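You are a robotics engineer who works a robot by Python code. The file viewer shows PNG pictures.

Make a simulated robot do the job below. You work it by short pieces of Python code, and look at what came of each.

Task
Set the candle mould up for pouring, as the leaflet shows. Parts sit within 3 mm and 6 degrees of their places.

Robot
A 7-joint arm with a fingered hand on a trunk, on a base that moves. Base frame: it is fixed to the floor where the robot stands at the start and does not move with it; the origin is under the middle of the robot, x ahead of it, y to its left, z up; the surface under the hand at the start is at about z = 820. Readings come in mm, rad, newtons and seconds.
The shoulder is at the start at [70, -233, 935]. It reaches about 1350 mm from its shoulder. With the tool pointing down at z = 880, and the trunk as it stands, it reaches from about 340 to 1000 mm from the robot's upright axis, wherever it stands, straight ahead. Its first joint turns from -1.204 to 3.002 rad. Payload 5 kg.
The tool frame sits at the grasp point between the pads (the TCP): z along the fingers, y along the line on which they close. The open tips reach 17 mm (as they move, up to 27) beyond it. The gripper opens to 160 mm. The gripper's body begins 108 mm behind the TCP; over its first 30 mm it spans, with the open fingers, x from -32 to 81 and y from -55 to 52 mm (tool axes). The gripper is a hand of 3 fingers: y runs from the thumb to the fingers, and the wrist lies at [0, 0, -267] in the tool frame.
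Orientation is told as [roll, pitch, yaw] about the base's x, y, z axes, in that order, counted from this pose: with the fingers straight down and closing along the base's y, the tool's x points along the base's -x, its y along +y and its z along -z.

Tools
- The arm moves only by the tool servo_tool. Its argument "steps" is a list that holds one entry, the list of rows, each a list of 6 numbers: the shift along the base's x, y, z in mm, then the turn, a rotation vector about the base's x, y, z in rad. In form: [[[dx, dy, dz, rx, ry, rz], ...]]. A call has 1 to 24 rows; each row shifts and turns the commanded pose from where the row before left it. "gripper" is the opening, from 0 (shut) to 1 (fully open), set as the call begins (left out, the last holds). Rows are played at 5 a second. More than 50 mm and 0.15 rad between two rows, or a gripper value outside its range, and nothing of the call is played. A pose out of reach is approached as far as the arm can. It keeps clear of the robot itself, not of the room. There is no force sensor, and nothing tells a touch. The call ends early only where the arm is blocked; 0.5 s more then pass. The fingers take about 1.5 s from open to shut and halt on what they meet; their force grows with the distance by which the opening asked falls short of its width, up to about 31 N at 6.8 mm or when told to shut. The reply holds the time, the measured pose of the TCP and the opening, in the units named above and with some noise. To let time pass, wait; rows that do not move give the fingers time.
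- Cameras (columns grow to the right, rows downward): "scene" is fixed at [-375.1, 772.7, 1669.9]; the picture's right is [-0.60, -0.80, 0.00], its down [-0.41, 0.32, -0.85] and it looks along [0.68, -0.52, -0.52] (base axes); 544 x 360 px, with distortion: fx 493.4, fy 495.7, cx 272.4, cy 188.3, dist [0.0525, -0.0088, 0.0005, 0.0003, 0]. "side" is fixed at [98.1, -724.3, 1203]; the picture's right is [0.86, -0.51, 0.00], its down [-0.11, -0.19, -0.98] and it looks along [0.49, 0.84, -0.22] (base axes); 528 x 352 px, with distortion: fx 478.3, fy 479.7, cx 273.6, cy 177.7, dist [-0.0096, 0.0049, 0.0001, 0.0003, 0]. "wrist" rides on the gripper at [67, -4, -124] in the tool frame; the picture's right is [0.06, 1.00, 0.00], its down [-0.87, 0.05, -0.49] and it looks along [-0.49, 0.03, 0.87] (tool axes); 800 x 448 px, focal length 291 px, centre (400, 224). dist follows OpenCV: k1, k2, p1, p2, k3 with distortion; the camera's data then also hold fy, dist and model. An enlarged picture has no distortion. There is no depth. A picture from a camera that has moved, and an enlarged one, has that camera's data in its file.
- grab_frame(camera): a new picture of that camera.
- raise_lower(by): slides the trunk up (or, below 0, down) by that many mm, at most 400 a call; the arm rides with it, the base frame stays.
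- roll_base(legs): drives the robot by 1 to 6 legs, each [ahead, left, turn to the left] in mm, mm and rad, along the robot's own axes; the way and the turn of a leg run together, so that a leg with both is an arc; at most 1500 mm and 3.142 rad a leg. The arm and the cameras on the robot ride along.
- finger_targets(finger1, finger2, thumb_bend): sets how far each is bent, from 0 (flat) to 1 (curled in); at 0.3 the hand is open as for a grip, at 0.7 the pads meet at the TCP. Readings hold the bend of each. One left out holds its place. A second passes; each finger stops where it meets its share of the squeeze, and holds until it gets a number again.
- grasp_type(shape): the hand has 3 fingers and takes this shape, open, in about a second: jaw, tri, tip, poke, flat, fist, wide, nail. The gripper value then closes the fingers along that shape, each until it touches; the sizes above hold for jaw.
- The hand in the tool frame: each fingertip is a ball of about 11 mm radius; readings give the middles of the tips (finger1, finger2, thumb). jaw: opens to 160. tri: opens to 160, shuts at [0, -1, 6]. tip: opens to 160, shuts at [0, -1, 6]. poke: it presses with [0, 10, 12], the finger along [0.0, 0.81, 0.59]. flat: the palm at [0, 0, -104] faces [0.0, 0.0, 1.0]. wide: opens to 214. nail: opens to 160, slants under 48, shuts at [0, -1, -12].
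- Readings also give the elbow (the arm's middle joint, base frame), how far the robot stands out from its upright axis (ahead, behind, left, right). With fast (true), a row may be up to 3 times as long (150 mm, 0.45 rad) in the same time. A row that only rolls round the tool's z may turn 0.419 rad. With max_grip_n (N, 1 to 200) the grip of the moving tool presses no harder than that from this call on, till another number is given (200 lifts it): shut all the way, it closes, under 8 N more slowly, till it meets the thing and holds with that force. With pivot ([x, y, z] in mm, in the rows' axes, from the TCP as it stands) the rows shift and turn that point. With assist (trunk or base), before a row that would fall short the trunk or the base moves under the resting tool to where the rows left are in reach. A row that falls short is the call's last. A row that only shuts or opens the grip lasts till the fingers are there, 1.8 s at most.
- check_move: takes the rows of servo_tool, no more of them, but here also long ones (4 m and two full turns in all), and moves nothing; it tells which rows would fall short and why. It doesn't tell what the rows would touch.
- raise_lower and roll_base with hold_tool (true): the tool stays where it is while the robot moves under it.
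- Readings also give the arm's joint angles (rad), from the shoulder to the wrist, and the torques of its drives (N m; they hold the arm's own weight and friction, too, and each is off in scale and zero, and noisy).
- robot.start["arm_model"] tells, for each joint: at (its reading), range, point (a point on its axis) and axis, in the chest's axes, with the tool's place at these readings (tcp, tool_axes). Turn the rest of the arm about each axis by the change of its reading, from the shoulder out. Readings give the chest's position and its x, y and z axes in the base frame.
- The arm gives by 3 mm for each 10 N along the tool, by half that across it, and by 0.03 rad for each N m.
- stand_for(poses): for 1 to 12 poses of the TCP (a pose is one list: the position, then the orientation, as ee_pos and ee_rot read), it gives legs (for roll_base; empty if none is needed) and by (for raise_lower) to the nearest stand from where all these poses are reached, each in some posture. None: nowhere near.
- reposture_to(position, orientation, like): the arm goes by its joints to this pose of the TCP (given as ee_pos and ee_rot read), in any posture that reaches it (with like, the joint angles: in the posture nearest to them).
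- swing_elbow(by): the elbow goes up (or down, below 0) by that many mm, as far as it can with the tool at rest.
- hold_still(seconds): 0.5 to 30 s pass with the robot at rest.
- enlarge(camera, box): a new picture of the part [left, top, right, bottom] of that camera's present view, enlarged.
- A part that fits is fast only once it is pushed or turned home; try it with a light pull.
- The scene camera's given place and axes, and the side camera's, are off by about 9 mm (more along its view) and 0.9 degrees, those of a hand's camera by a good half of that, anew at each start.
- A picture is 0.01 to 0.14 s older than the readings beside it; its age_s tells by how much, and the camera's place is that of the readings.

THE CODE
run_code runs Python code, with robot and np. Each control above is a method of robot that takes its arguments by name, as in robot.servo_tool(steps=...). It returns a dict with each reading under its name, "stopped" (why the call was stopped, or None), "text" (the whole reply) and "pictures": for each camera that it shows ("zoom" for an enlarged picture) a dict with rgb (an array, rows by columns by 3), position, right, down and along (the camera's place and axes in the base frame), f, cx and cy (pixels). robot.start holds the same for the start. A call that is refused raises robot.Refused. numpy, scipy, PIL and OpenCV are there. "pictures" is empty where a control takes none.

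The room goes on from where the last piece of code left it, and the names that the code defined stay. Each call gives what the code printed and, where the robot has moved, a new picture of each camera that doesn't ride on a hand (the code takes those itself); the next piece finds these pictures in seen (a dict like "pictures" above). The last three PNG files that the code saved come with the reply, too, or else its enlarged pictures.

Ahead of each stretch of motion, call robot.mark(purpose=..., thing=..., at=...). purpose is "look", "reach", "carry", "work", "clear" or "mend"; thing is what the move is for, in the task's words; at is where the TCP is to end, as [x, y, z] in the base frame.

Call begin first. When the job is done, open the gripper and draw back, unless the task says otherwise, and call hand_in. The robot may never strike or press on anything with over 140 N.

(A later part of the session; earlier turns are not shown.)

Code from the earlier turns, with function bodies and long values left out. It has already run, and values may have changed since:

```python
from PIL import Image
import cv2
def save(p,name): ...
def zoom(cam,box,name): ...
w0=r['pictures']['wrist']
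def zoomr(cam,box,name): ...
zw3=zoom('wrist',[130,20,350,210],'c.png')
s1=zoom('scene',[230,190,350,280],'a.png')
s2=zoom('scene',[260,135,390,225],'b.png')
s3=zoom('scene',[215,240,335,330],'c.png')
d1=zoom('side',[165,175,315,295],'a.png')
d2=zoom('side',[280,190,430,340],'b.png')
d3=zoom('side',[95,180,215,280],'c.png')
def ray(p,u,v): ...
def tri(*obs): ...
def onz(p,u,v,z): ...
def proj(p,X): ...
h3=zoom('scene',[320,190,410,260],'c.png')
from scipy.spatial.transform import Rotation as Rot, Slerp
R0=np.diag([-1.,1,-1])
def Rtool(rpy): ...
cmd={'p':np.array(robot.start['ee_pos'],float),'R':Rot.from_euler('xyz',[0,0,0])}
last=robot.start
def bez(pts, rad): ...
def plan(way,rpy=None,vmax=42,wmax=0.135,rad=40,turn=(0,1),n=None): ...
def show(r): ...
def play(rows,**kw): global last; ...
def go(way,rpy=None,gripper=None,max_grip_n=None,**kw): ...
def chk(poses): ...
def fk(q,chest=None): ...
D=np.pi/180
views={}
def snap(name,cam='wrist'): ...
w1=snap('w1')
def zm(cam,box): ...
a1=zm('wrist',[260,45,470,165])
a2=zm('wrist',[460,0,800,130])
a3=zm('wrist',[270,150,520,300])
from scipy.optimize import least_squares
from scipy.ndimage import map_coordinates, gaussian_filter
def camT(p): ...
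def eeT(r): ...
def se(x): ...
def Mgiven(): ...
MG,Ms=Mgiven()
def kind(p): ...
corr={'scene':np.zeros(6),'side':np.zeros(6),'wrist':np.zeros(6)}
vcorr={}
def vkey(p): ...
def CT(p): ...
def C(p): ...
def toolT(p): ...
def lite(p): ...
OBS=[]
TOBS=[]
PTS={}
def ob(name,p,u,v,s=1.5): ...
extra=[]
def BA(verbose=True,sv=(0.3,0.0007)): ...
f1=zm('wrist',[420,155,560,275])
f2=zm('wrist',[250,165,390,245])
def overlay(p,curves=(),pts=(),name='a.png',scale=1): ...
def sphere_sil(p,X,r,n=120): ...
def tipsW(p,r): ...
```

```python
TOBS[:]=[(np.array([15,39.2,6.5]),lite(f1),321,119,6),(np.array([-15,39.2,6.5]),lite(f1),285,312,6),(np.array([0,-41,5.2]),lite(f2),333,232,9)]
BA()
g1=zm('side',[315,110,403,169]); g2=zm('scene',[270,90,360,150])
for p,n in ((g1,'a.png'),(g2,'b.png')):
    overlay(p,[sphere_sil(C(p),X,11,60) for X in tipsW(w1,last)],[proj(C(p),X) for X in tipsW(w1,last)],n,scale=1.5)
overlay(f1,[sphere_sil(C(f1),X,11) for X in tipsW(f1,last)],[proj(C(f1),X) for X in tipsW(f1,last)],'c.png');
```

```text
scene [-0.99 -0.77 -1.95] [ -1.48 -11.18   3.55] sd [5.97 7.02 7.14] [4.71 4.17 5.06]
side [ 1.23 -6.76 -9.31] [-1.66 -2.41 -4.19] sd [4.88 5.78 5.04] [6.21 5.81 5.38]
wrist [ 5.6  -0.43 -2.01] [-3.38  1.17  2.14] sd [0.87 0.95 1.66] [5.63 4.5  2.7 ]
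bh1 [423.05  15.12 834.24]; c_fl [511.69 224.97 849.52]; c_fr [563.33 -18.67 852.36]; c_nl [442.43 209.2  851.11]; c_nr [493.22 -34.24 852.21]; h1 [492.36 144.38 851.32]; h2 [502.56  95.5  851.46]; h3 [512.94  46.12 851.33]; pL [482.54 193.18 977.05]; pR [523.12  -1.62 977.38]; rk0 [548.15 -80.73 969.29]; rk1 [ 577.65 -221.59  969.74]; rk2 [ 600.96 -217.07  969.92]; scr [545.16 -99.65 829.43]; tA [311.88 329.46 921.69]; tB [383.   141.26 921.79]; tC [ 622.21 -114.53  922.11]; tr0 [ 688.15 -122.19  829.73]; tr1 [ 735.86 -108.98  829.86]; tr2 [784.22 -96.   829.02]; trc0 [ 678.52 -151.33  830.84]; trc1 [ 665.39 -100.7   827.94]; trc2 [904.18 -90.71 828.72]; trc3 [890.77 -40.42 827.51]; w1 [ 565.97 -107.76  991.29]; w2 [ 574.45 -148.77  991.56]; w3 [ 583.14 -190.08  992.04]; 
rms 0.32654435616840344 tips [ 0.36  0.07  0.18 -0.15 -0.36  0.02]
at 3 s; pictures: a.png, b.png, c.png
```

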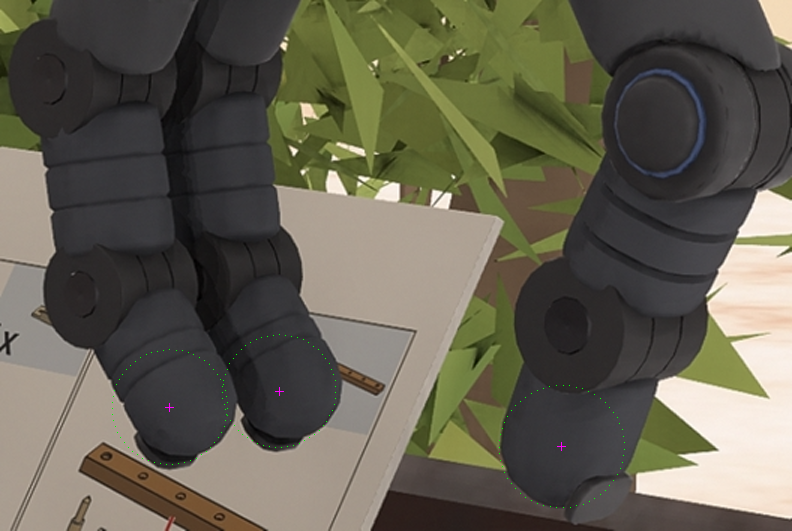

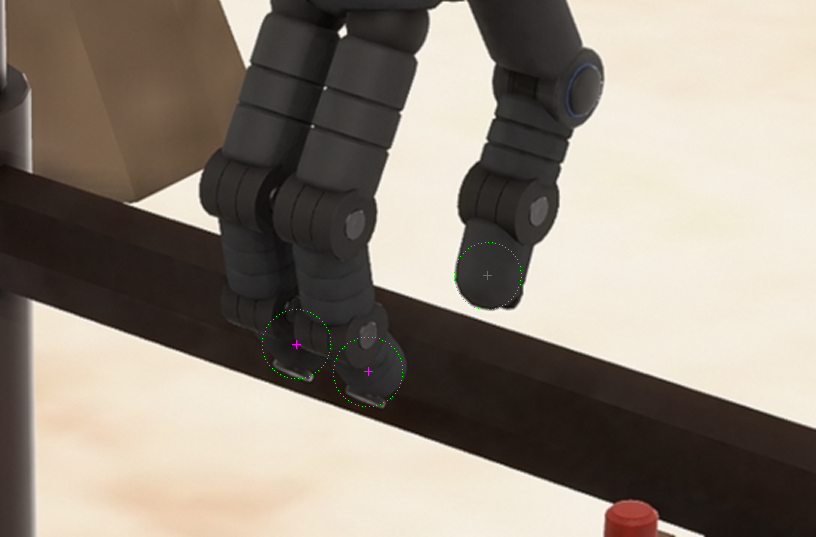

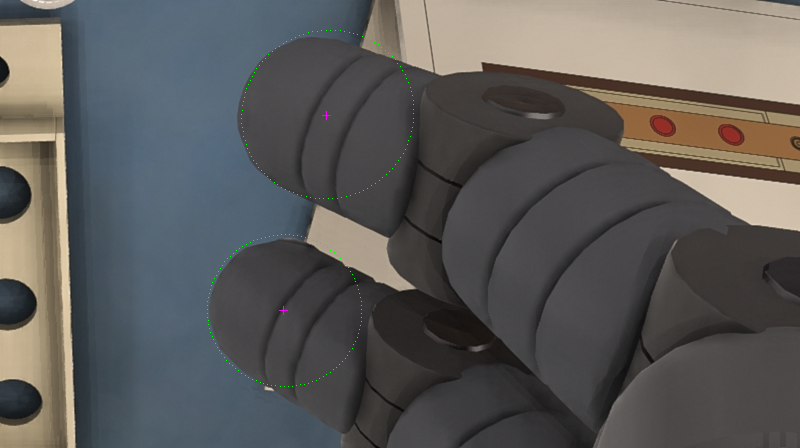

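```python
T1=toolT(w1)
KN={}
for n,t,l in [('ft1',[15,39.2,6.5],[(g1,173/1.5,402/1.5,3),(g2,372/1.5,370/1.5,3)]),('ft2',[-15,39.2,6.5],[(g1,283/1.5,386/1.5,3)]),('ft3',[0,-41,5.2],[(g1,561/1.5,447/1.5,2),(g2,488/1.5,275/1.5,2)])]:
    KN[n]=(T1@np.r_[t,1])[:3]; PTS[n]=KN[n].copy()
    for o in l: ob(n,*o)
extra[:]=[lambda P:np.concatenate([(P[n]-KN[n])/0.6 for n in KN]),
 lambda P:np.array([P[n][2]-P['h2'][2] for n in ('h1','h3','c_nl','c_nr','c_fl','c_fr')])/0.3,
 lambda P:np.array([P['pL'][2]-P['pR'][2],P['tA'][2]-P['tC'][2],P['tB'][2]-P['tC'][2],P['w1'][2]-P['w3'][2],P['w2'][2]-P['w3'][2]]+[P[n][2]-P['tr1'][2] for n in ('tr0','tr2','trc0','trc1','trc2','trc3')])/0.3,
 lambda P:np.r_[(P['h1']+P['h3'])/2-P['h2'],((P['pL']+P['pR'])/2-P['h2'])[:2],((P['pL']-P['pR'])/2-(P['h1']-P['h3']))[:2]]/0.3]
BA()
def pose():
    p=robot.grab_frame(camera='wrist')['pictures']['wrist']; T=toolT(p)
    return T[:3,3],Rot.from_matrix(T[:3,:3]@R0)
def aim(P,yaw=None,R=None):
    # command that brings the measured pose to P, yaw (removes the present sag)
    p,Rm=pose(); Rd=R if R is not None else Rot.from_euler('z',yaw,degrees=True)
    return np.array(P,float)-(p-cmd['p']), Rd*Rm.inv()*cmd['R']
def ydir(yaw): return np.array([-np.sin(yaw*D),np.cos(yaw*D),0])
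def xdir(yaw): return np.array([-np.cos(yaw*D),-np.sin(yaw*D),0])
def where():
    p,R=pose(); print('POSE',p,R.as_euler('xyz',degrees=True),'meas-cmd',p-cmd['p'],(R*cmd['R'].inv()).as_rotvec()*1000); return p,R
where()
G=PTS['tC']-2.3*ydir(11.8); G[2]=955
P,R=aim(G,11.8); r=go([P],R,gripper=0.30,vmax=35)
where(); w2=snap('w2'); save(w2,'a.png')
```

```text
scene [-0.31 -0.02 -5.07] [ -1.37 -12.52   6.6 ] sd [5.11 5.11 6.83] [3.38 3.44 3.48]
side [ 1.46 -4.42 -9.87] [ 0.68 -3.22 -3.73] sd [4.27 3.97 4.27] [4.47 5.05 3.01]
wrist [ 5.31 -0.86 -1.98] [-6.13  4.    3.78] sd [0.7  0.7  1.06] [3.41 3.02 2.39]
bh1 [423.14  16.75 833.28]; c_fl [512.08 226.42 850.7 ]; c_fr [563.8  -16.92 850.86]; c_nl [442.43 211.34 850.83]; c_nr [493.42 -32.77 850.88]; ft1 [ 595.99  -80.96 1070.51]; ft2 [ 625.92  -75.97 1070.53]; ft3 [ 624.63 -157.51 1071.79]; h1 [492.54 146.18 850.85]; h2 [502.76  97.23 850.82]; h3 [512.97  48.26 850.8 ]; pL [482.37 195.09 976.9 ]; pR [523.18  -0.66 976.89]; rk0 [548.29 -79.93 968.51]; rk1 [ 577.84 -221.09  968.73]; rk2 [ 601.18 -216.55  969.01]; scr [545.55 -98.36 828.34]; tA [311.6  331.57 921.39]; tB [382.84 142.92 921.34]; tC [ 622.6  -113.63  921.37]; tr0 [ 688.97 -121.    828.65]; tr1 [ 736.85 -107.83  828.65]; tr2 [785.01 -94.7  828.64]; trc0 [ 679.46 -150.42  828.68]; trc1 [665.95 -99.21 828.6 ]; trc2 [905.05 -89.43 828.65]; trc3 [890.96 -39.07 828.63]; w1 [ 566.09 -107.13  990.79]; w2 [ 574.59 -148.22  990.82]; w3 [ 583.35 -189.7   990.83]; 
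rms 0.37781275788444774 tips [ 0.17  0.05 -0.   -0.21 -0.61  0.14]
POSE [ 617.59 -117.   1077.04] [-0.17  0.07  9.74] meas-cmd [-2.41  1.    2.04] [-3.06  0.73 -4.58]
rows 5
t 4.5 pos [623.4, -114.9, 955.0] rot [0.0, 0.0, 0.206] w 46.7 stopped None
 tips [[14.7, 33.4, 7.0], [-15.1, 34.4, 6.9], [0.4, -35.7, 4.9]] bend [0.58, 0.58, 0.58]
 q [2.628, 0.471, -2.161, 1.988, -1.176, 0.819, 1.194] tau [45.39, -2.18, 6.62, -8.23, 0.73, 0.17, 0.22] elbow [338.9, -459.1, 1371.7]
 cmd [ 625.48 -116.88  952.96] [0.0029, -0.0013, 0.2105]
POSE [ 622.76 -115.05  953.46] [ 0.16  0.08 11.76] meas-cmd [-2.72  1.83  0.5 ] [-0.6   2.58 -5.36]
at 4 s; pictures: scene, side, a.png
```

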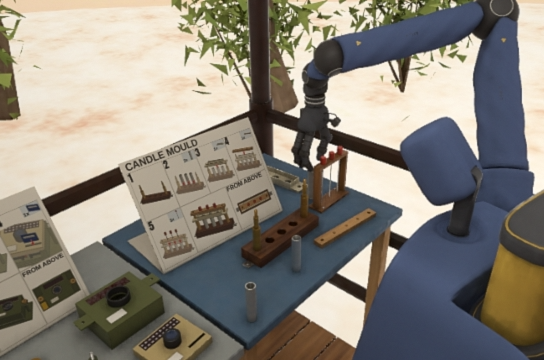

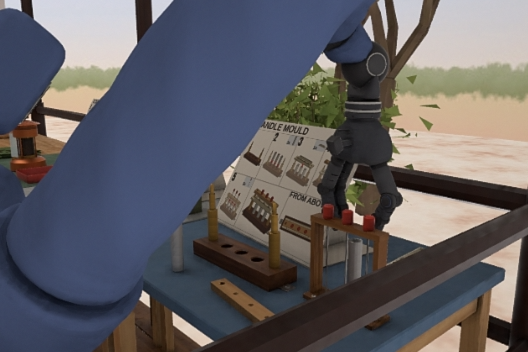

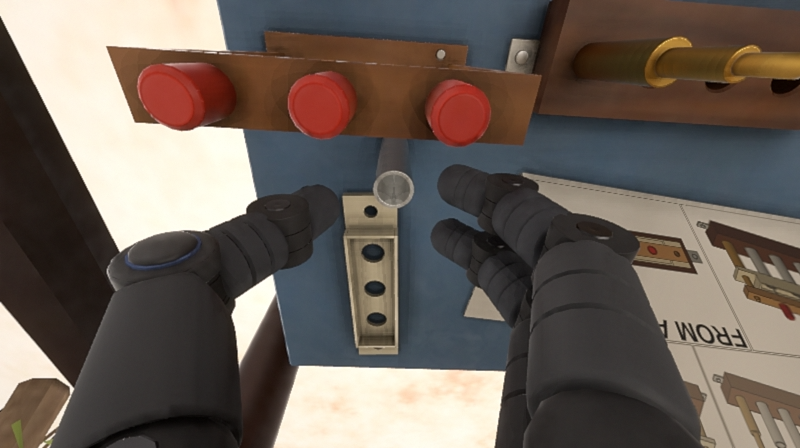

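```python
def circ(p,X,r,n=90):
    return [proj(p,np.array(X)+r*np.array([np.cos(t),np.sin(t),0])) for t in np.linspace(0,2*np.pi,n)]
def around(cam,X,half,base=None):
    # enlarged picture centred on world point X; half = half height in base pixels
    p=base or robot.grab_frame(camera=cam)['pictures'][cam]; u,v=proj(C(p),X); H,W=p['rgb'].shape[:2]; hw=half*W/H
    u=np.clip(u,hw,W-hw);v=np.clip(v,half,H-half)
    return zm(cam,[u-hw,v-half,u+hw,v+half])
def fitcirc(p,X,r,search=1.5,pol=0,fixr=False,ang=None,it=2,chan=None,minfrac=0.0):
    # fit a level circle at height X[2]; pol=+1 brighter outside, -1 darker outside, 0 any
    q=C(p); X=np.array(X,float); im=gaussian_filter(p['rgb'].astype(float),(0.8,0.8,0))
    if chan is not None: im=(im@np.array(chan,float))[...,None]
    th=np.linspace(0,2*np.pi,120,endpoint=False) if ang is None else np.linspace(ang[0]*D,ang[1]*D,90)
    rng=np.random.default_rng(0)
    for k in range(it):
        s=search if k==0 else min(search,0.6); rr=np.arange(max(r-s,0.2),r+s,0.04)
        W=X+np.stack([np.cos(th)[:,None]*rr,np.sin(th)[:,None]*rr,0*np.cos(th)[:,None]*rr],-1)
        d=W-q['position']; z=d@q['along']; U=q['cx']+q['f']*(d@q['right'])/z; V=q['cy']+q['f']*(d@q['down'])/z
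        I=np.stack([map_coordinates(im[...,c],[V,U],order=1,mode='nearest') for c in range(im.shape[2])],-1)
        g=np.gradient(I,axis=1); g=np.linalg.norm(g,axis=2) if pol==0 else pol*g.sum(2)
        j=g.argmax(1); E=W[np.arange(len(th)),j,:2]; good=(j>0)&(j<len(rr)-1); E=E[good]; best=None
        for _ in range(300):
            a=E[rng.choice(len(E),3,replace=False)]; A=np.c_[2*a,np.ones(3)]
            try: c=np.linalg.solve(A,(a**2).sum(1))
            except Exception: continue
            R=np.sqrt(c[2]+c[0]**2+c[1]**2)
            if abs(R-r)>(0.35 if fixr else search): continue
            inl=np.abs(np.linalg.norm(E-c[:2],axis=1)-R)<0.18
            if best is None or inl.sum()>best[0].sum(): best=(inl,c[:2],R)
        inl,c,R=best
        s=least_squares(lambda x:np.linalg.norm(E[inl]-x[:2],axis=1)-(r if fixr else x[2]),np.r_[c,R]).x
        X[:2]=s[:2]
        if not fixr: r=s[2]
    return X,r,inl.sum()/len(th),proj(q,X)
def montage(ims,name,cols=3,h=300):
    ims=[cv2.resize(i,(int(i.shape[1]*h/i.shape[0]),h),interpolation=cv2.INTER_AREA if i.shape[0]>h else cv2.INTER_CUBIC) for i in ims]; w=max(i.shape[1] for i in ims)
    out=np.zeros((h*((len(ims)+cols-1)//cols),w*min(cols,len(ims)),3),np.uint8)
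    for k,i in enumerate(ims): out[k//cols*h:k//cols*h+h,k%cols*w:k%cols*w+i.shape[1]]=i
    Image.fromarray(out).save(name)
def crop(p,X,r,curves=(),pts=(),pad=1.6,out=300):
    c=np.array(circ(C(p),X,r*pad)); u,v=c.mean(0); hw=max(np.ptp(c[:,0]),np.ptp(c[:,1]))/2; s=out/(2*hw)
    M=np.array([[s,0,out/2-s*u],[0,s,out/2-s*v]]); im=cv2.warpAffine(np.ascontiguousarray(p['rgb']),M,(out,out),flags=cv2.INTER_CUBIC)
    for cu in curves:
        for a in cu: cv2.circle(im,tuple(int(round(t)) for t in M@np.r_[a,1]),0,(0,255,0),-1)
    for a in pts: cv2.drawMarker(im,tuple(int(round(t)) for t in M@np.r_[a,1]),(255,0,255),cv2.MARKER_CROSS,9,1)
    return im
b1=around('wrist',PTS['tC'],38)
X,r_,fr,uv=fitcirc(b1,PTS['tC'],11.7,search=1.5); print(X,r_,fr,uv)
overlay(b1,[circ(C(b1),X,r_)],[proj(C(b1),PTS['tC'])],'a.png')
b2=zm('wrist',[100,20,570,160]); overlay(b2,[],[proj(C(b2),PTS[n]) for n in PTS],'b.png')
b3=zm('wrist',[280,185,480,365]); overlay(b3,[],[proj(C(b3),PTS[n]) for n in PTS],'c.png');
```

```text
[ 622.06 -112.73  921.37] 11.935931868560665 0.9916666666666667 [410.2  221.49]
at 4 s; pictures: a.png, b.png, c.png
```

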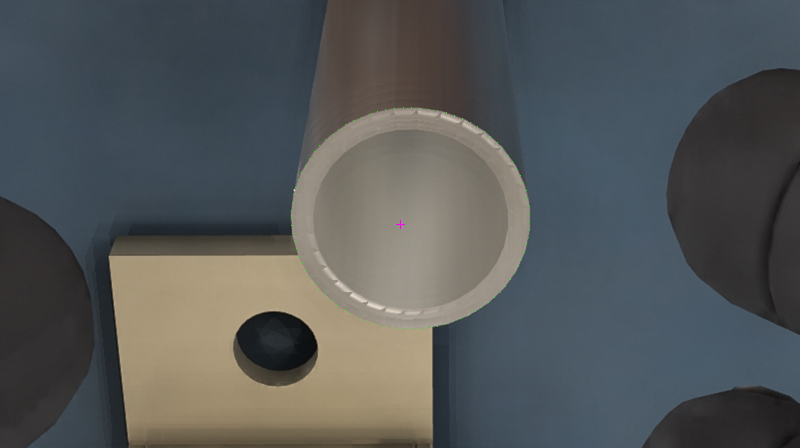

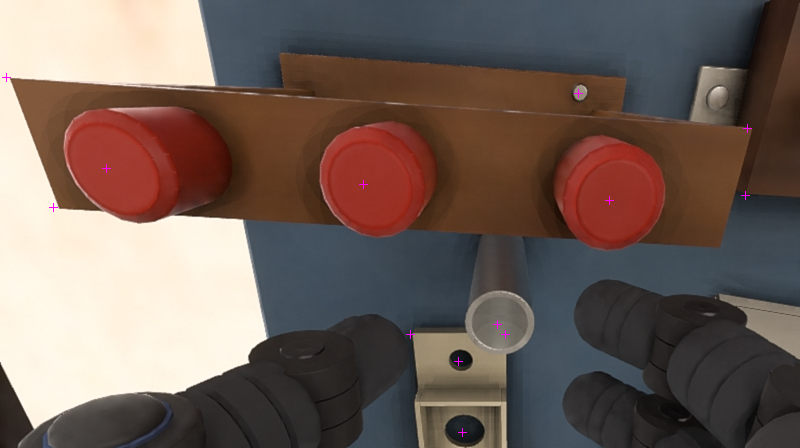

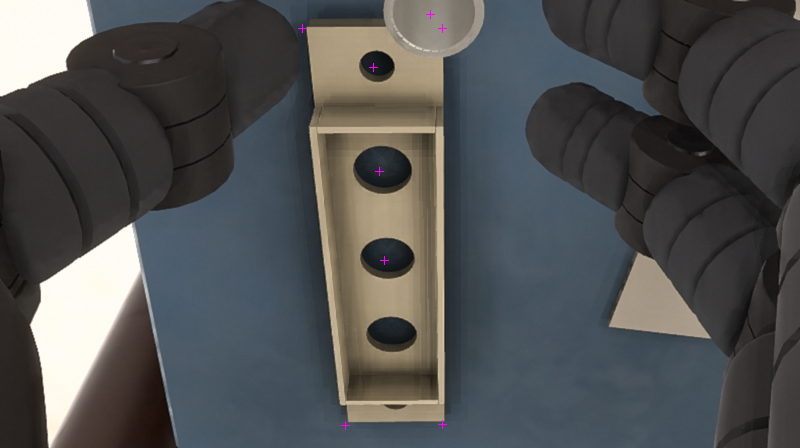

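```python
ob('tC',b1,*uv,1.5)
for n,o in {'rk0':(b2,747,127),'rk1':(b2,11,78),'rk2':(b2,59,208),'scr':(b2,580,92),'w1':(b2,613,201,2),'w2':(b2,366,184,2),'w3':(b2,113,169,2),'c_fr':(b2,746,194,2),'tr0':(b3,377,66),'tr1':(b3,383,170),'tr2':(b3,387,258),'trc0':(b3,307,27),'trc2':(b3,347,422),'trc3':(b3,444,422)}.items(): ob(n,*o)
X,r_,fr,uv=fitcirc(a1,PTS['tC'],12,search=1.5); print(X,r_,fr,uv)
OBS[:]=[o for o in OBS if not(o[0]=='tC' and o[1]['f']==a1['f'])]; ob('tC',a1,*uv,1)
BA(); print({k[:3]:np.r_[v[:3],v[3:]*1000] for k,v in vcorr.items()})
MG2,Ms=Mgiven(); print([m[:3,3] for m in Ms],[Rot.from_matrix(MG[:3,:3].T@m[:3,:3]).as_rotvec()*1000 for m in Ms])
G=PTS['tC']-2.3*ydir(11.8); G[2]=913
P,R=aim(G,11.8); r=go([P],R,vmax=16); where()
w3=snap('w3'); b4=around('wrist',PTS['tC'],60); save(b4,'a.png')
```

```text
[ 622.53 -113.87  921.37] 12.011254019313935 1.0 [513.43 373.79]
scene [ -2.2    0.7  -11.19] [ -1.32 -11.9    7.84] sd [5.01 4.57 6.7 ] [3.06 3.35 3.18]
side [  1.67  -4.55 -11.68] [ 0.61 -4.07 -2.6 ] sd [4.19 3.83 3.95] [4.3  4.86 2.91]
wrist [ 4.81 -1.06 -2.28] [-7.47  6.1   5.99] sd [0.64 0.55 0.9 ] [2.36 2.83 2.25]
bh1 [422.6   18.13 832.49]; c_fl [511.88 228.84 850.14]; c_fr [563.71 -16.04 850.27]; c_nl [441.93 213.7  850.27]; c_nr [493.14 -31.73 850.28]; ft1 [ 595.96  -80.87 1070.51]; ft2 [ 625.87  -75.93 1070.53]; ft3 [ 624.63 -157.46 1071.77]; h1 [492.29 148.06 850.28]; h2 [502.53  98.8  850.25]; h3 [512.74  49.57 850.22]; pL [482.13 197.2  976.67]; pR [522.98   0.32 976.65]; rk0 [548.09 -79.55 967.61]; rk1 [ 577.62 -220.78  968.65]; rk2 [ 601.11 -216.3   968.5 ]; scr [545.33 -97.46 827.55]; tA [310.81 334.36 921.06]; tB [382.27 144.78 921.  ]; tC [ 622.45 -113.11  921.02]; tr0 [ 688.92 -119.97  828.06]; tr1 [ 736.94 -106.83  828.05]; tr2 [785.14 -93.91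 828.04]; trc0 [ 679.41 -149.3   828.07]; trc1 [666.04 -98.35 828.  ]; trc2 [905.23 -88.8  828.03]; trc3 [891.48 -38.25 828.04]; w1 [ 566.03 -106.75  990.53]; w2 [ 574.47 -148.17  990.56]; w3 [ 583.19 -189.42  990.56]; 
rms 0.3942157285874562 tips [ 0.26  0.02  0.11 -0.33 -0.32  0.29]
{(np.float64(553.3), np.float64(-131.7), np.float64(1202.6)): array([ 0.25, -0.06,  0.11,  0.22,  0.61, -0.08]), (np.float64(681.3), np.float64(105.8), np.float64(1295.1)): array([-0.01, -0.02,  0.01,  0.06,  0.01, -0.03]), (np.float64(559.2), np.float64(-132.7), np.float64(1079.0)): array([-0.2 ,  0.08, -0.12, -0.34, -0.57,  0.16])}
[array([  66.35,   -4.19, -125.26]), array([  65.65,   -3.77, -125.67]), array([  66.48,   -4.29, -124.  ])] [array([-0.7 , -0.35, -1.29]), array([0.7 , 0.35, 1.29]), array([1.21, 2.12, 2.16])]
rows 4
t 5.6 pos [623.8, -116.3, 914.7] rot [0.0, 0.001, 0.215] w 46.7 stopped None
 tips [[14.7, 33.4, 7.0], [-15.1, 34.4, 6.9], [0.4, -35.7, 4.9]] bend [0.58, 0.58, 0.58]
 q [2.581, 0.487, -2.164, 2.033, -1.138, 0.75, 1.23] tau [46.39, -1.92, 6.63, -7.56, 0.7, 0.32, 0.17] elbow [360.1, -469.1, 1358.2]
 cmd [ 625.64 -117.2   912.5 ] [0.0, -0.0026, 0.2113]
POSE [ 623.02 -116.72  913.27] [ 0.21  0.07 12.22] meas-cmd [-2.62  0.48  0.77] [2.78 4.54 1.95]
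at 6 s; pictures: scene, side, a.png
```

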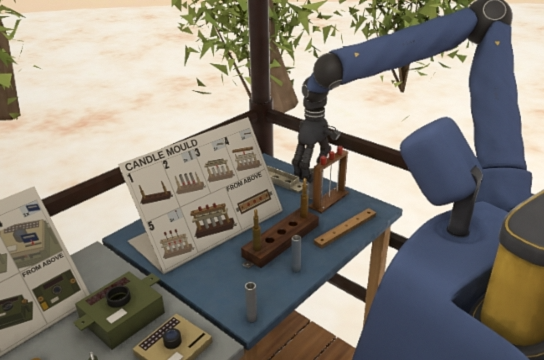

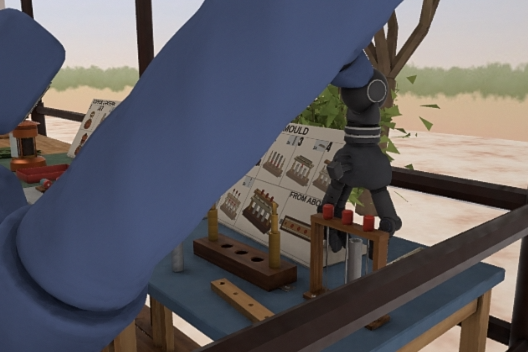

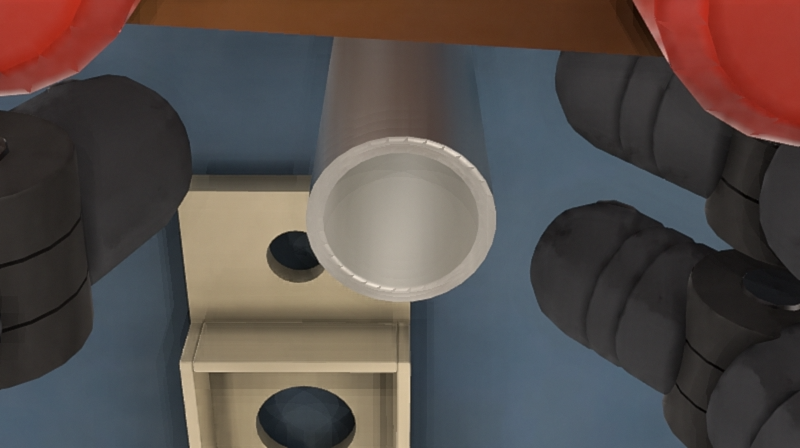

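```python
X,r_,fr,uv=fitcirc(b4,PTS['tC'],12,search=1.5); print(X,r_,fr,uv)
def intool(p,X): return (np.linalg.inv(toolT(p)@MG@se(corr['wrist'])@se(vcorr.get(vkey(p),np.zeros(6)))@np.linalg.inv(MG@se(corr['wrist'])))@np.r_[X,1])[:3]
print('tube in tool',intool(b4,X))
ob('tC',b4,*uv,1.5)
r=play([[0]*6],gripper=0.0,max_grip_n=20); where()
b5=around('wrist',PTS['tC'],60); X,r_,fr,uv=fitcirc(b5,PTS['tC'],12,search=2.5); print(X,r_,fr,'tool',intool(b5,X))
overlay(b5,[circ(C(b5),X,r_)],[proj(C(b5),PTS['tC'])],'a.png')
b6=around('side',PTS['tC']-[0,0,20],40); overlay(b6,[circ(C(b6),PTS['tC']-[0,0,h],12,40) for h in (0,50)],[],'b.png');
```

```text
[ 622.22 -113.09  921.02] 12.043014168119845 0.9916666666666667 [400.6  222.35]
tube in tool [ 0.02  3.74 -7.74]
t 7.3 pos [623.9, -116.3, 914.6] rot [0.002, 0.001, 0.215] w 13.8 stopped None
 tips [[14.6, 14.6, 5.3], [-15.1, 15.8, 6.2], [-0.4, -18.4, 3.5]] bend [0.68, 0.67, 0.66]
 q [2.581, 0.487, -2.164, 2.032, -1.138, 0.75, 1.229] tau [47.01, -2.27, 6.7, -7.27, 0.55, 0.31, 0.36] elbow [360.1, -469.1, 1358.2]
 cmd [ 625.64 -117.2   912.5 ] [0.0, -0.0026, 0.2113]
POSE [ 623.07 -116.7   913.17] [ 0.26  0.08 12.24] meas-cmd [-2.56  0.5   0.67] [3.58 4.84 2.27]
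[ 623.68 -114.64  921.02] 12.078834756001765 0.9833333333333333 tool [-1.02  1.92 -7.85]
at 7 s; pictures: scene, side, a.png, b.png
```

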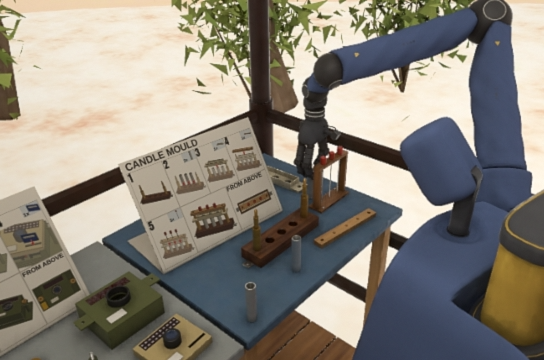

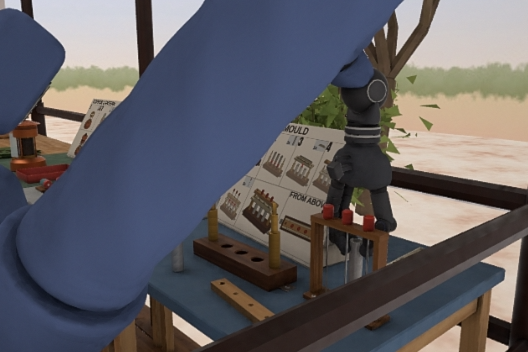

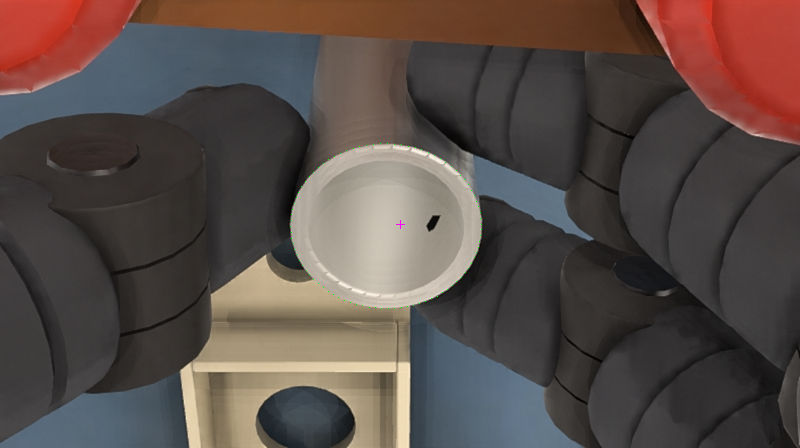

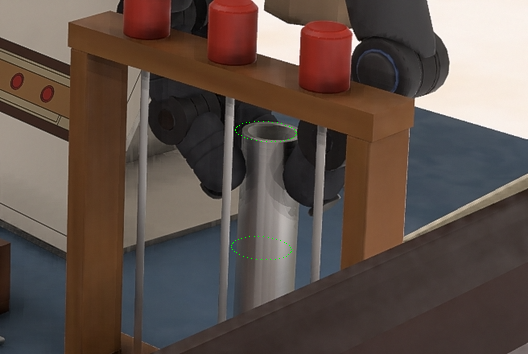

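```python
BA(False)
YB=np.degrees(np.arctan2(*(PTS['pL']-PTS['pR'])[[1,0]])); print(YB,PTS['h3'])
H=PTS['h3']-(-1.0*xdir(YB)+1.9*ydir(YB)); H[2]=960
robot.mark(purpose='carry',thing='tube',at=[float(H[0]),float(H[1]),925])
off=np.array([-2.5,0.8,0.7]); P=H-off
p0=cmd['p'].copy()
rows,Q,Rb=plan([(p0[0],p0[1],1100),(P[0],P[1],1100),P],[0,0,YB*D],rad=[70,45],turn=(0.28,0.85),vmax=40)
print(len(rows)); print(np.c_[Q[1:],np.cumsum(rows[:,5])/D+12])
```

```text
101.73647163220186 [512.62  49.67 850.1 ]
24
[[ 625.64 -117.2   914.74   12.  ]
 [ 625.64 -117.2   921.44   12.  ]
 [ 625.64 -117.2   932.61   12.  ]
 [ 625.64 -117.2   948.25   12.  ]
 [ 625.64 -117.2   968.36   12.  ]
 [ 625.64 -117.2   992.94   12.  ]
 [ 625.64 -117.2  1019.76   12.15]
 [ 625.   -116.22 1046.52   15.08]
 [ 620.49 -109.34 1071.87   21.67]
 [ 610.21  -93.67 1090.61   29.37]
 [ 596.32  -72.47 1098.84   37.08]
 [ 581.65  -50.09 1100.     44.79]
 [ 566.95  -27.66 1100.     52.5 ]
 [ 552.26   -5.23 1100.     60.21]
 [ 537.57   17.18 1099.6    67.91]
 [ 524.1    37.73 1090.02   75.62]
 [ 517.67   47.54 1066.51   83.33]
 [ 517.19   48.28 1039.74   91.04]
 [ 517.19   48.28 1015.16   97.95]
 [ 517.19   48.28  995.05  101.33]
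 [ 517.19   48.28  979.41  101.63]
 [ 517.19   48.28  968.24  101.63]
 [ 517.19   48.28  961.53  101.63]
 [ 517.19   48.28  959.3   101.63]]
at 7 s; pictures: none, as the robot has not moved
```

```python
r=play(rows); where()
w4=snap('w4'); save(w4,'a.png')
e1=around('scene',PTS['h3']+[0,0,50],45); overlay(e1,[circ(C(e1),PTS['h3'],14,40)],[],'b.png',1.5)
e2=around('wrist',PTS['h3']+[0,0,30],70); overlay(e2,[circ(C(e2),PTS[n],14,60) for n in ('h1','h2','h3')],[],'c.png');
```

```text
t 12.4 pos [516.0, 49.0, 959.9] rot [0.0, -0.002, 1.777] w 13.2 stopped None
 tips [[15.2, 13.6, 5.9], [-15.0, 14.6, 5.8], [-0.4, -18.4, 3.5]] bend [0.69, 0.68, 0.66]
 q [2.637, 0.302, -1.941, 2.075, -1.009, 0.867, 0.061] tau [40.85, 3.78, 5.48, -8.39, 0.58, 0.23, 0.22] elbow [345.4, -365.6, 1409.0]
 cmd [517.19  48.28 959.3 ] [0.0, 0.0, 1.7756]
POSE [514.68  47.76 959.83] [  0.03  -0.16 101.7 ] meas-cmd [-2.51 -0.52  0.53] [ 2.7   1.13 -0.62]
at 12 s; pictures: scene, side, a.png, b.png, c.png
```

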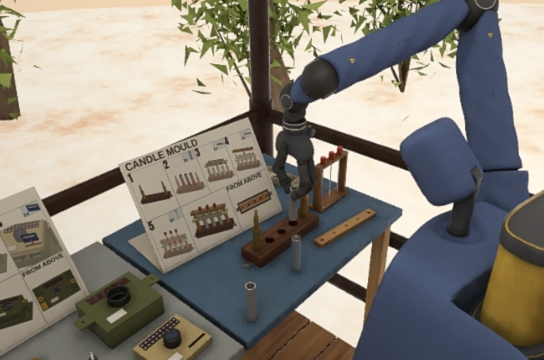

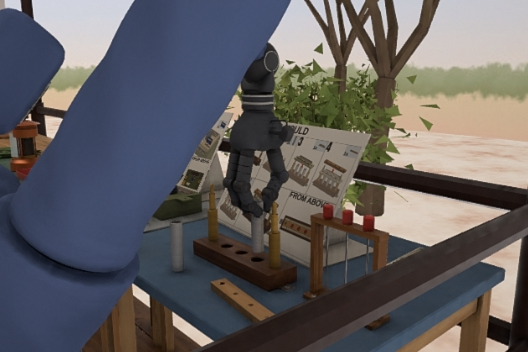

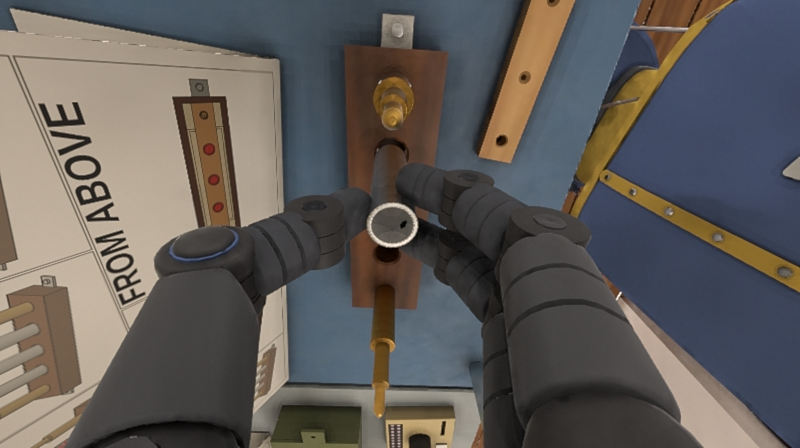

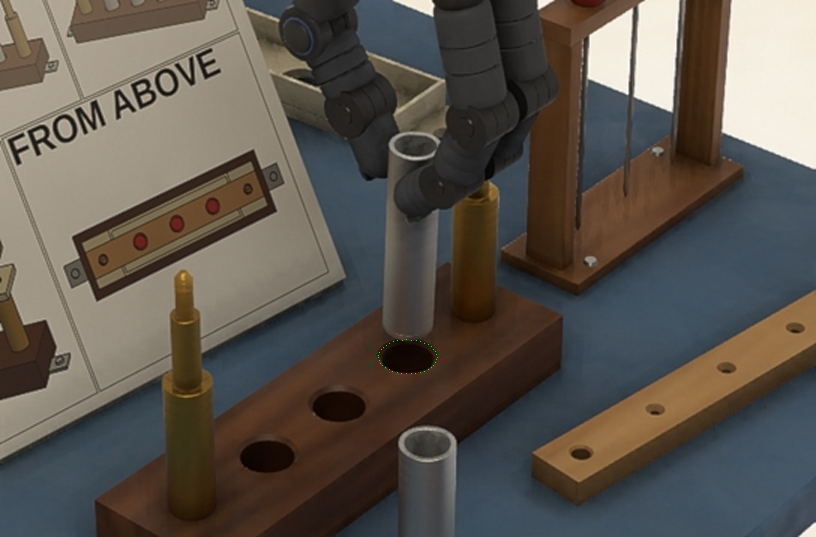

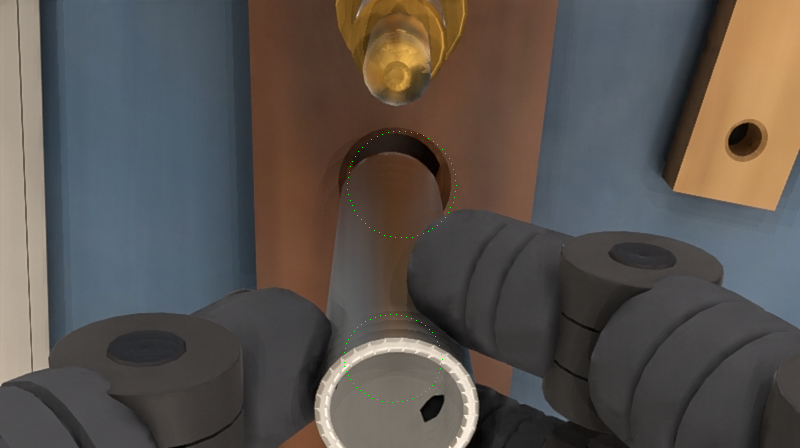

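```python
e3=zm('wrist',[320,0,620,168]); overlay(e3,[],[proj(C(e3),PTS[n]) for n in PTS],'a.png')
e4=zm('wrist',[270,260,510,430]); overlay(e4,[],[proj(C(e4),PTS[n]) for n in PTS],'b.png')
e5=around('side',PTS['h3']+[0,0,40],30); e6=around('scene',PTS['h3']+[0,0,45],30)
montage([overlay(e,[circ(C(e),PTS['h3'],14.5,40)],[],None,1.5) for e in (e5,e6)],'c.png',cols=1,h=531)
```

```text
at 12 s; pictures: a.png, b.png, c.png
```

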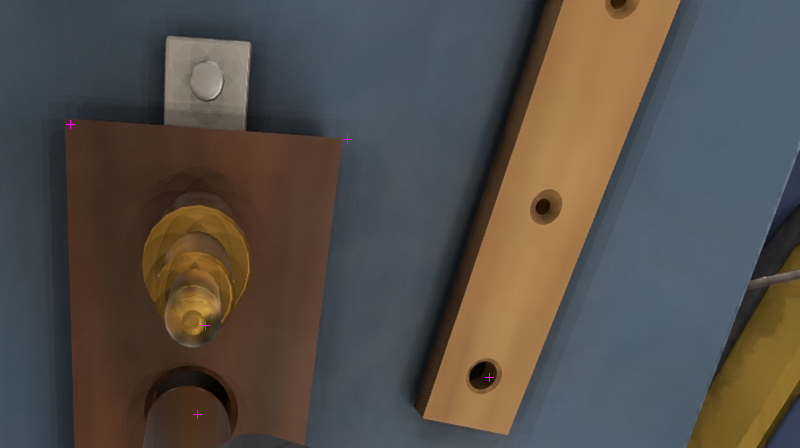

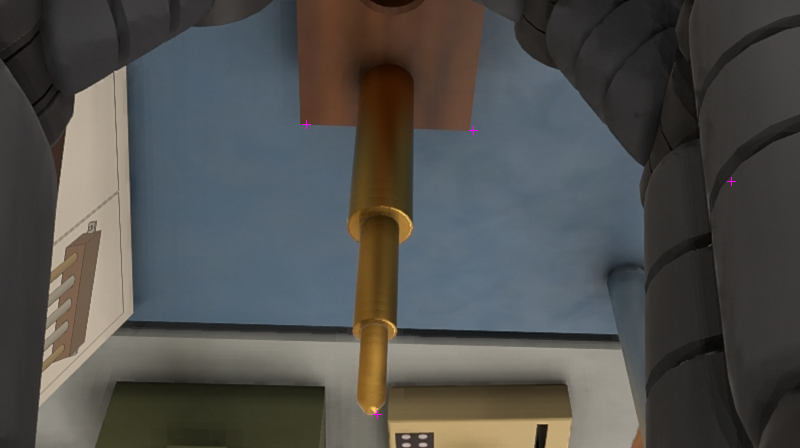

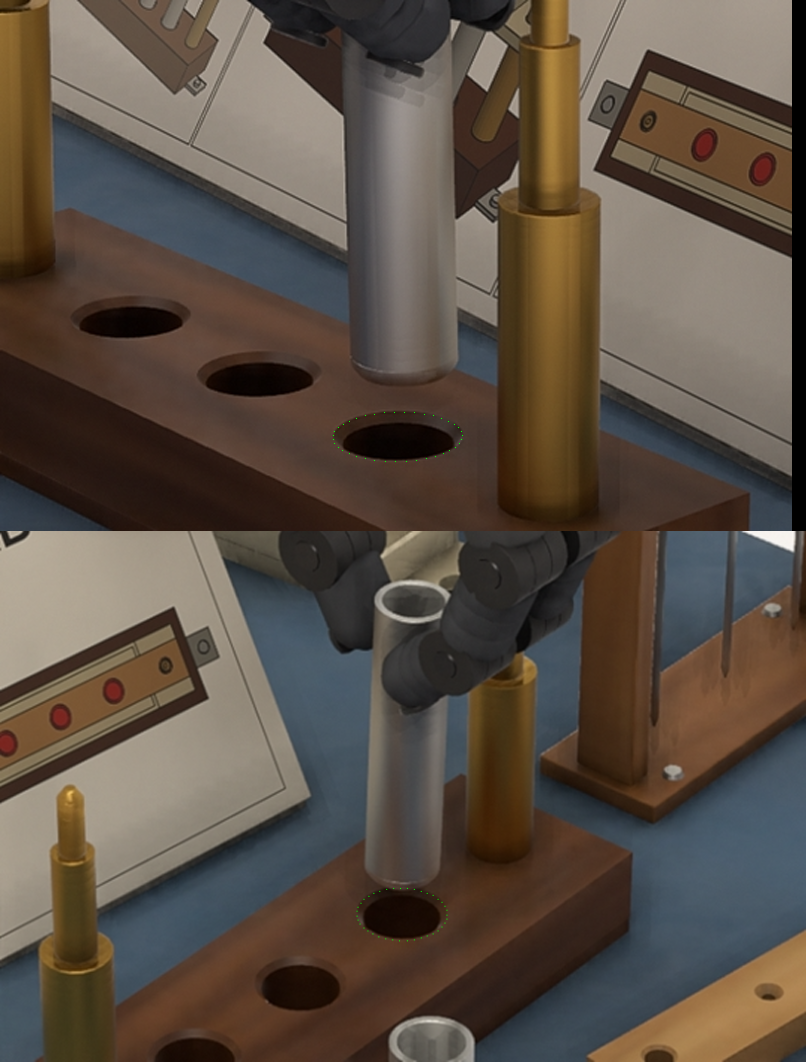

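```python
for n,o in {'c_fr':(e3,65,120),'c_nr':(e3,343,139),'bh1':(e3,484,376),'pR':(e3,193,322,2.5),'c_fl':(e4,301,124),'c_nl':(e4,470,130),'pL':(e4,372,411,2)}.items(): ob(n,*o)
for n,l in {'h3':[(e5,397.5/1.5,436/1.5,1),(e6,401.5/1.5,(914-531)/1.5,1)],'h2':[(e5,259/1.5,374/1.5,1),(e6,300.5/1.5,(986-531)/1.5,1)],'h1':[(e5,131/1.5,317/1.5,1)],'c_fl':[(e5,69/1.5,208/1.5,1)],'c_fr':[(e5,749/1.5,493/1.5,1),(e6,461/1.5,(774-531)/1.5,1)],'c_nr':[(e6,633/1.5,(853-531)/1.5,1)],'pL':[(e6,69/1.5,(786-531)/1.5,1.5)],'scr':[(e6,673/1.5,(771-531)/1.5,1.5)]}.items():
    for o in l: ob(n,*o)
BA()
def cyl_edges(p,A,B,r,ts,search=3.0,pol=0):
    q=C(p); im=gaussian_filter(p['rgb'].astype(float),(0.7,0.7,0)); out=[]; A=np.array(A,float);B=np.array(B,float); ax=(B-A)/np.linalg.norm(B-A)
    for t in ts:
        X=A+(B-A)*t; n=np.cross(ax,X-q['position']); n/=np.linalg.norm(n)
        for sg in (-1,1):
            ss=np.arange(max(r-search,-0.0 if r>3 else r-search),r+search,0.03); W=X+sg*ss[:,None]*n; d=W-q['position']; z=d@q['along']; U=q['cx']+q['f']*(d@q['right'])/z; V=q['cy']+q['f']*(d@q['down'])/z
            if U.min()<1 or V.min()<1 or U.max()>im.shape[1]-2 or V.max()>im.shape[0]-2: continue
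            I=np.stack([map_coordinates(im[...,c],[V,U],order=3,prefilter=False) for c in range(3)],-1); g=np.gradient(I,axis=0)
            g=np.linalg.norm(g,axis=1) if pol==0 else pol*g.sum(1); j=g.argmax()
            if 0<j<len(ss)-1: out.append((p,U[j],V[j],sg))
    return out
def fitcyl(E,A,B,r,fixr=False,prior=None):
    A=np.array(A,float);B=np.array(B,float); cache={}
    rays=[ray(cache.setdefault(id(e[0]),C(e[0])),e[1],e[2]) for e in E]; O=np.array([x[0] for x in rays]);Dd=np.array([x[1] for x in rays]);sg=np.array([e[3] for e in E])
    def f(x):
        a=np.r_[x[:2],A[2]];b=np.r_[x[2:4],B[2]];ax=(b-a)/np.linalg.norm(b-a);n=np.cross(ax,Dd);n/=np.linalg.norm(n,axis=1)[:,None]
        res=((O-a)*n).sum(1)*sg-(r if fixr else x[4])
        return np.r_[res,(x[4]-r)*0.05,prior(a,b) if prior else []]
    s=least_squares(f,np.r_[A[:2],B[:2],r],loss='cauchy',f_scale=0.15); x=s.x; res=f(x)[:len(E)]
    return np.r_[x[:2],A[2]],np.r_[x[2:4],B[2]],x[4],(np.abs(res)<0.3).mean()
def cyl_sil(p,A,B,r,n=30):
    q=C(p);A=np.array(A,float);B=np.array(B,float);ax=(B-A)/np.linalg.norm(B-A);out=[]
    for t in np.linspace(0,1,n):
        X=A+(B-A)*t;nn=np.cross(ax,X-q['position']);nn/=np.linalg.norm(nn);L=np.linalg.norm(np.cross(ax,X-q['position']));k=r/np.sqrt(1-(r/L)**2)
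        out+=[proj(q,X+k*nn),proj(q,X-k*nn)]
    return out
p_,R_=where(); top=PTS['h3'].copy(); top[2]=p_[2]+7.8; bot=top-[0,0,100]
e7=around('wrist',top,45); X,r_,fr,uv=fitcirc(e7,top,12,search=2.5); print('top',X,r_,fr,intool(e7,X))
E=cyl_edges(e5,bot,top,12,np.linspace(0.06,0.7,20))+cyl_edges(e6,bot,top,12,np.linspace(0.06,0.6,20))
A,B,rr,fr=fitcyl(E,bot,top,12); print('bot',A,'top',B,rr,fr,'hole',PTS['h3'])
overlay(e2,[circ(C(e2),PTS['h3'],14.5,60),cyl_sil(e2,A,B,12),circ(C(e2),A+[0,0,2],12,60),circ(C(e2),B,12,60)],[],'a.png',1.5);
```

```text
scene [ -5.42  -0.41 -13.7 ] [-2.57 -9.92  6.69] sd [4.62 3.83 5.5 ] [2.57 3.2  2.43]
side [  2.34  -3.92 -10.08] [ 1.15 -4.65 -3.7 ] sd [3.16 2.61 3.35] [2.86 3.5  2.29]
wrist [ 4.92 -0.81 -1.77] [-7.8   6.34  7.25] sd [0.47 0.47 0.7 ] [1.63 2.12 1.88]
bh1 [423.2   18.82 831.67]; c_fl [512.93 229.74 849.99]; c_fr [564.58 -15.89 850.01]; c_nl [442.68 214.66 850.  ]; c_nr [493.78 -30.82 850.14]; ft1 [ 595.97  -80.81 1070.44]; ft2 [ 625.84  -75.92 1070.49]; ft3 [ 624.6  -157.35 1071.68]; h1 [493.2  148.69 850.04]; h2 [503.46  99.47 850.04]; h3 [513.72  50.31 850.01]; pL [483.08 197.73 976.08]; pR [523.96   0.98 976.06]; rk0 [548.58 -79.14 967.18]; rk1 [ 577.93 -220.33  968.4 ]; rk2 [ 601.38 -215.84  968.33]; scr [545.92 -96.9  827.64]; tA [311.31 335.29 920.44]; tB [382.84 145.2  920.41]; tC [ 622.97 -112.77  920.43]; tr0 [ 689.41 -119.65  827.47]; tr1 [ 737.47 -106.55  827.46]; tr2 [785.69 -93.68 827.45]; trc0 [ 679.91 -148.95  827.49]; trc1 [666.58 -97.94 827.42]; trc2 [905.98 -88.67 827.45]; trc3 [892.3  -38.07 827.47]; w1 [ 566.47 -106.44  990.27]; w2 [ 574.85 -147.83  990.32]; w3 [ 583.51 -189.03  990.31]; 
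rms 0.5486118962795906 tips [ 0.2  -0.49  0.08 -0.69 -0.72 -0.04]
 big 38 c_fl scene [-0.78 -2.27]
 big 107 c_nr scene [2.18 0.85]
 big 109 scr scene [2.04 0.54]
POSE [514.68  47.76 959.83] [  0.03  -0.16 101.7 ] meas-cmd [-2.51 -0.52  0.53] [ 2.7   1.13 -0.62]
top [512.04  48.66 967.63] 12.142003871817364 1.0 [-1.43  2.27 -7.73]
bot [514.44  48.66 867.63] top [511.87  47.78 967.63] 12.04776024531807 0.9493670886075949 hole [513.72  50.31 850.01]
at 12 s; pictures: a.png
```

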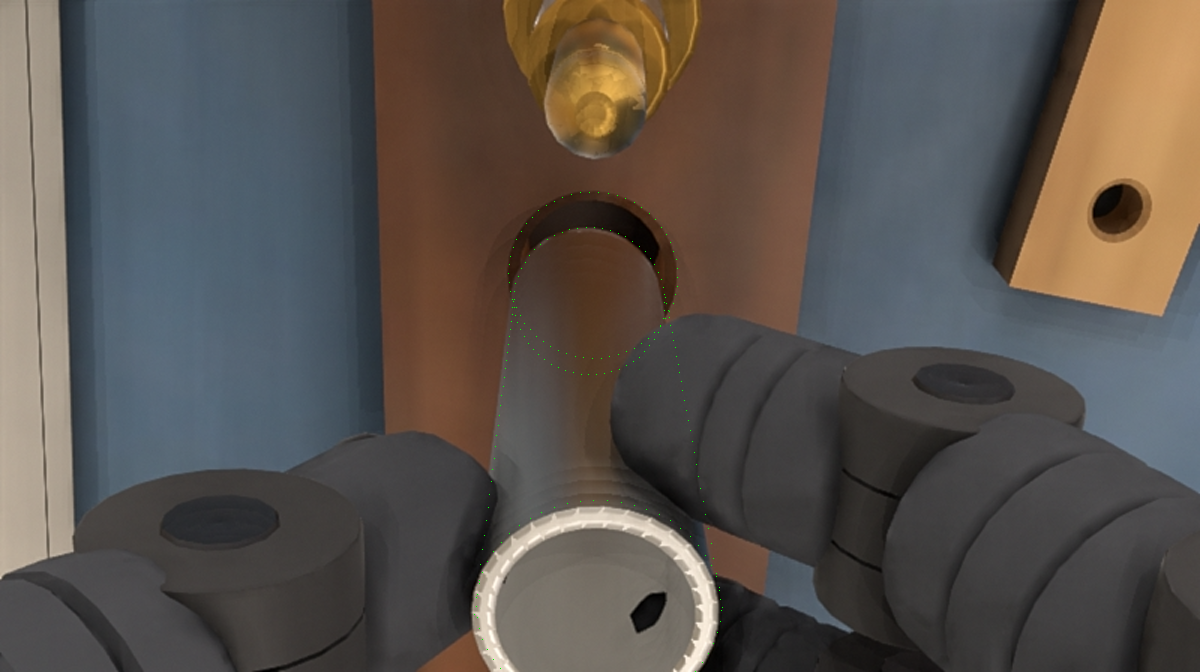

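```python
print('sh1 R',tri((C(e5),549/1.5,203/1.5),(C(a2),213,145)),'sh2 R',tri((C(e5),549/1.5,40/1.5),(C(a2),262,146)))
print('sh1 L',tri((C(e6),77/1.5,(953-531)/1.5),(C(e4),380,225),(C(d1),182,101)),'sh2 L',tri((C(e6),72/1.5,(850-531)/1.5),(C(e4),375,329),(C(d1),181,55)))
for n,pp in (('pR',(e5,e6,a2)),('pL',(e6,e4,e5))):
    c=PTS[n].copy()
    for z0,z1,r0 in ((855,915,11),(926,950,6.5),(958,970,4)):
        a=np.r_[c[:2],z0];b=np.r_[c[:2],z1]; E=sum([cyl_edges(p,a,b,r0,np.linspace(0,1,15),search=1.5) for p in pp],[])
        print(n,z0,*fitcyl(E,a,b,r0,prior=lambda a,b:(a-b)[:2]*10))
```

```text
sh1 R (array([523.8 ,   1.08, 917.87]), array([0.3, 0.3])) sh2 R (array([523.65,   0.5 , 953.96]), array([0., 0.]))
sh1 L (array([483.  , 197.56, 918.65]), array([0.11, 0.78, 0.77])) sh2 L (array([483.22, 197.54, 954.03]), array([0.6 , 0.54, 0.65]))
pR 855 [523.72   0.63 855.  ] [523.71   0.63 915.  ] 10.876987930056243 0.6627906976744186
pR 926 [523.82   0.83 926.  ] [523.82   0.84 950.  ] 6.485578884388406 0.6883116883116883
pR 958 [523.81   1.23 958.  ] [523.81   1.23 970.  ] 4.089909459999547 0.6851851851851852
pL 855 [483.26 197.63 855.  ] [483.25 197.64 915.  ] 10.554562964715753 0.5806451612903226
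pL 926 [483.6  197.31 926.  ] [483.6  197.31 950.  ] 6.357754721189293 0.9666666666666667
pL 958 [483.62 197.46 958.  ] [483.63 197.46 970.  ] 3.909069891280177 1.0
at 12 s; pictures: none, as the robot has not moved
```

```python
for n,r0 in (('tr0',7),('tr1',12),('tr2',12)):
    print(n,*fitcirc(b3,PTS[n],r0,search=1.8)); print(n,*fitcirc(a3,PTS[n],r0,search=1.8))
print('bar',*fitcirc(e2,PTS['bh1'],5.5,search=1.0))
ims=[]
for e in (e5,e6):
    ims.append(crop(e,A+[0,0,-5],14,[circ(C(e),A+[0,0,2],12,50),circ(C(e),A,10,30),circ(C(e),PTS['h3'],14.5,50)],out=420))
ims.append(crop(e6,B,14,[circ(C(e6),B,12,50)],out=420))
montage(ims,'a.png',h=420)
```

```text
tr0 [ 689.4  -119.55  827.47] 6.897636867255237 0.95 [376.48  66.06]
tr0 [ 689.88 -119.85  827.47] 6.8578815746477195 0.825 [355.58  72.22]
tr1 [ 737.47 -106.6   827.46] 12.452342656572686 0.8666666666666667 [382.15 169.79]
tr1 [ 738.15 -106.88  827.46] 12.463380757729036 0.725 [362.42 170.83]
tr2 [785.61 -93.64 827.45] 12.45631221547235 0.8833333333333333 [386.98 258.19]
tr2 [786.4  -93.89 827.45] 12.416690647799905 0.7416666666666667 [368.56 258.35]
bar [423.06  19.03 831.67] 5.371620083800071 0.6 [747.52 140.61]
at 12 s; pictures: a.png
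```

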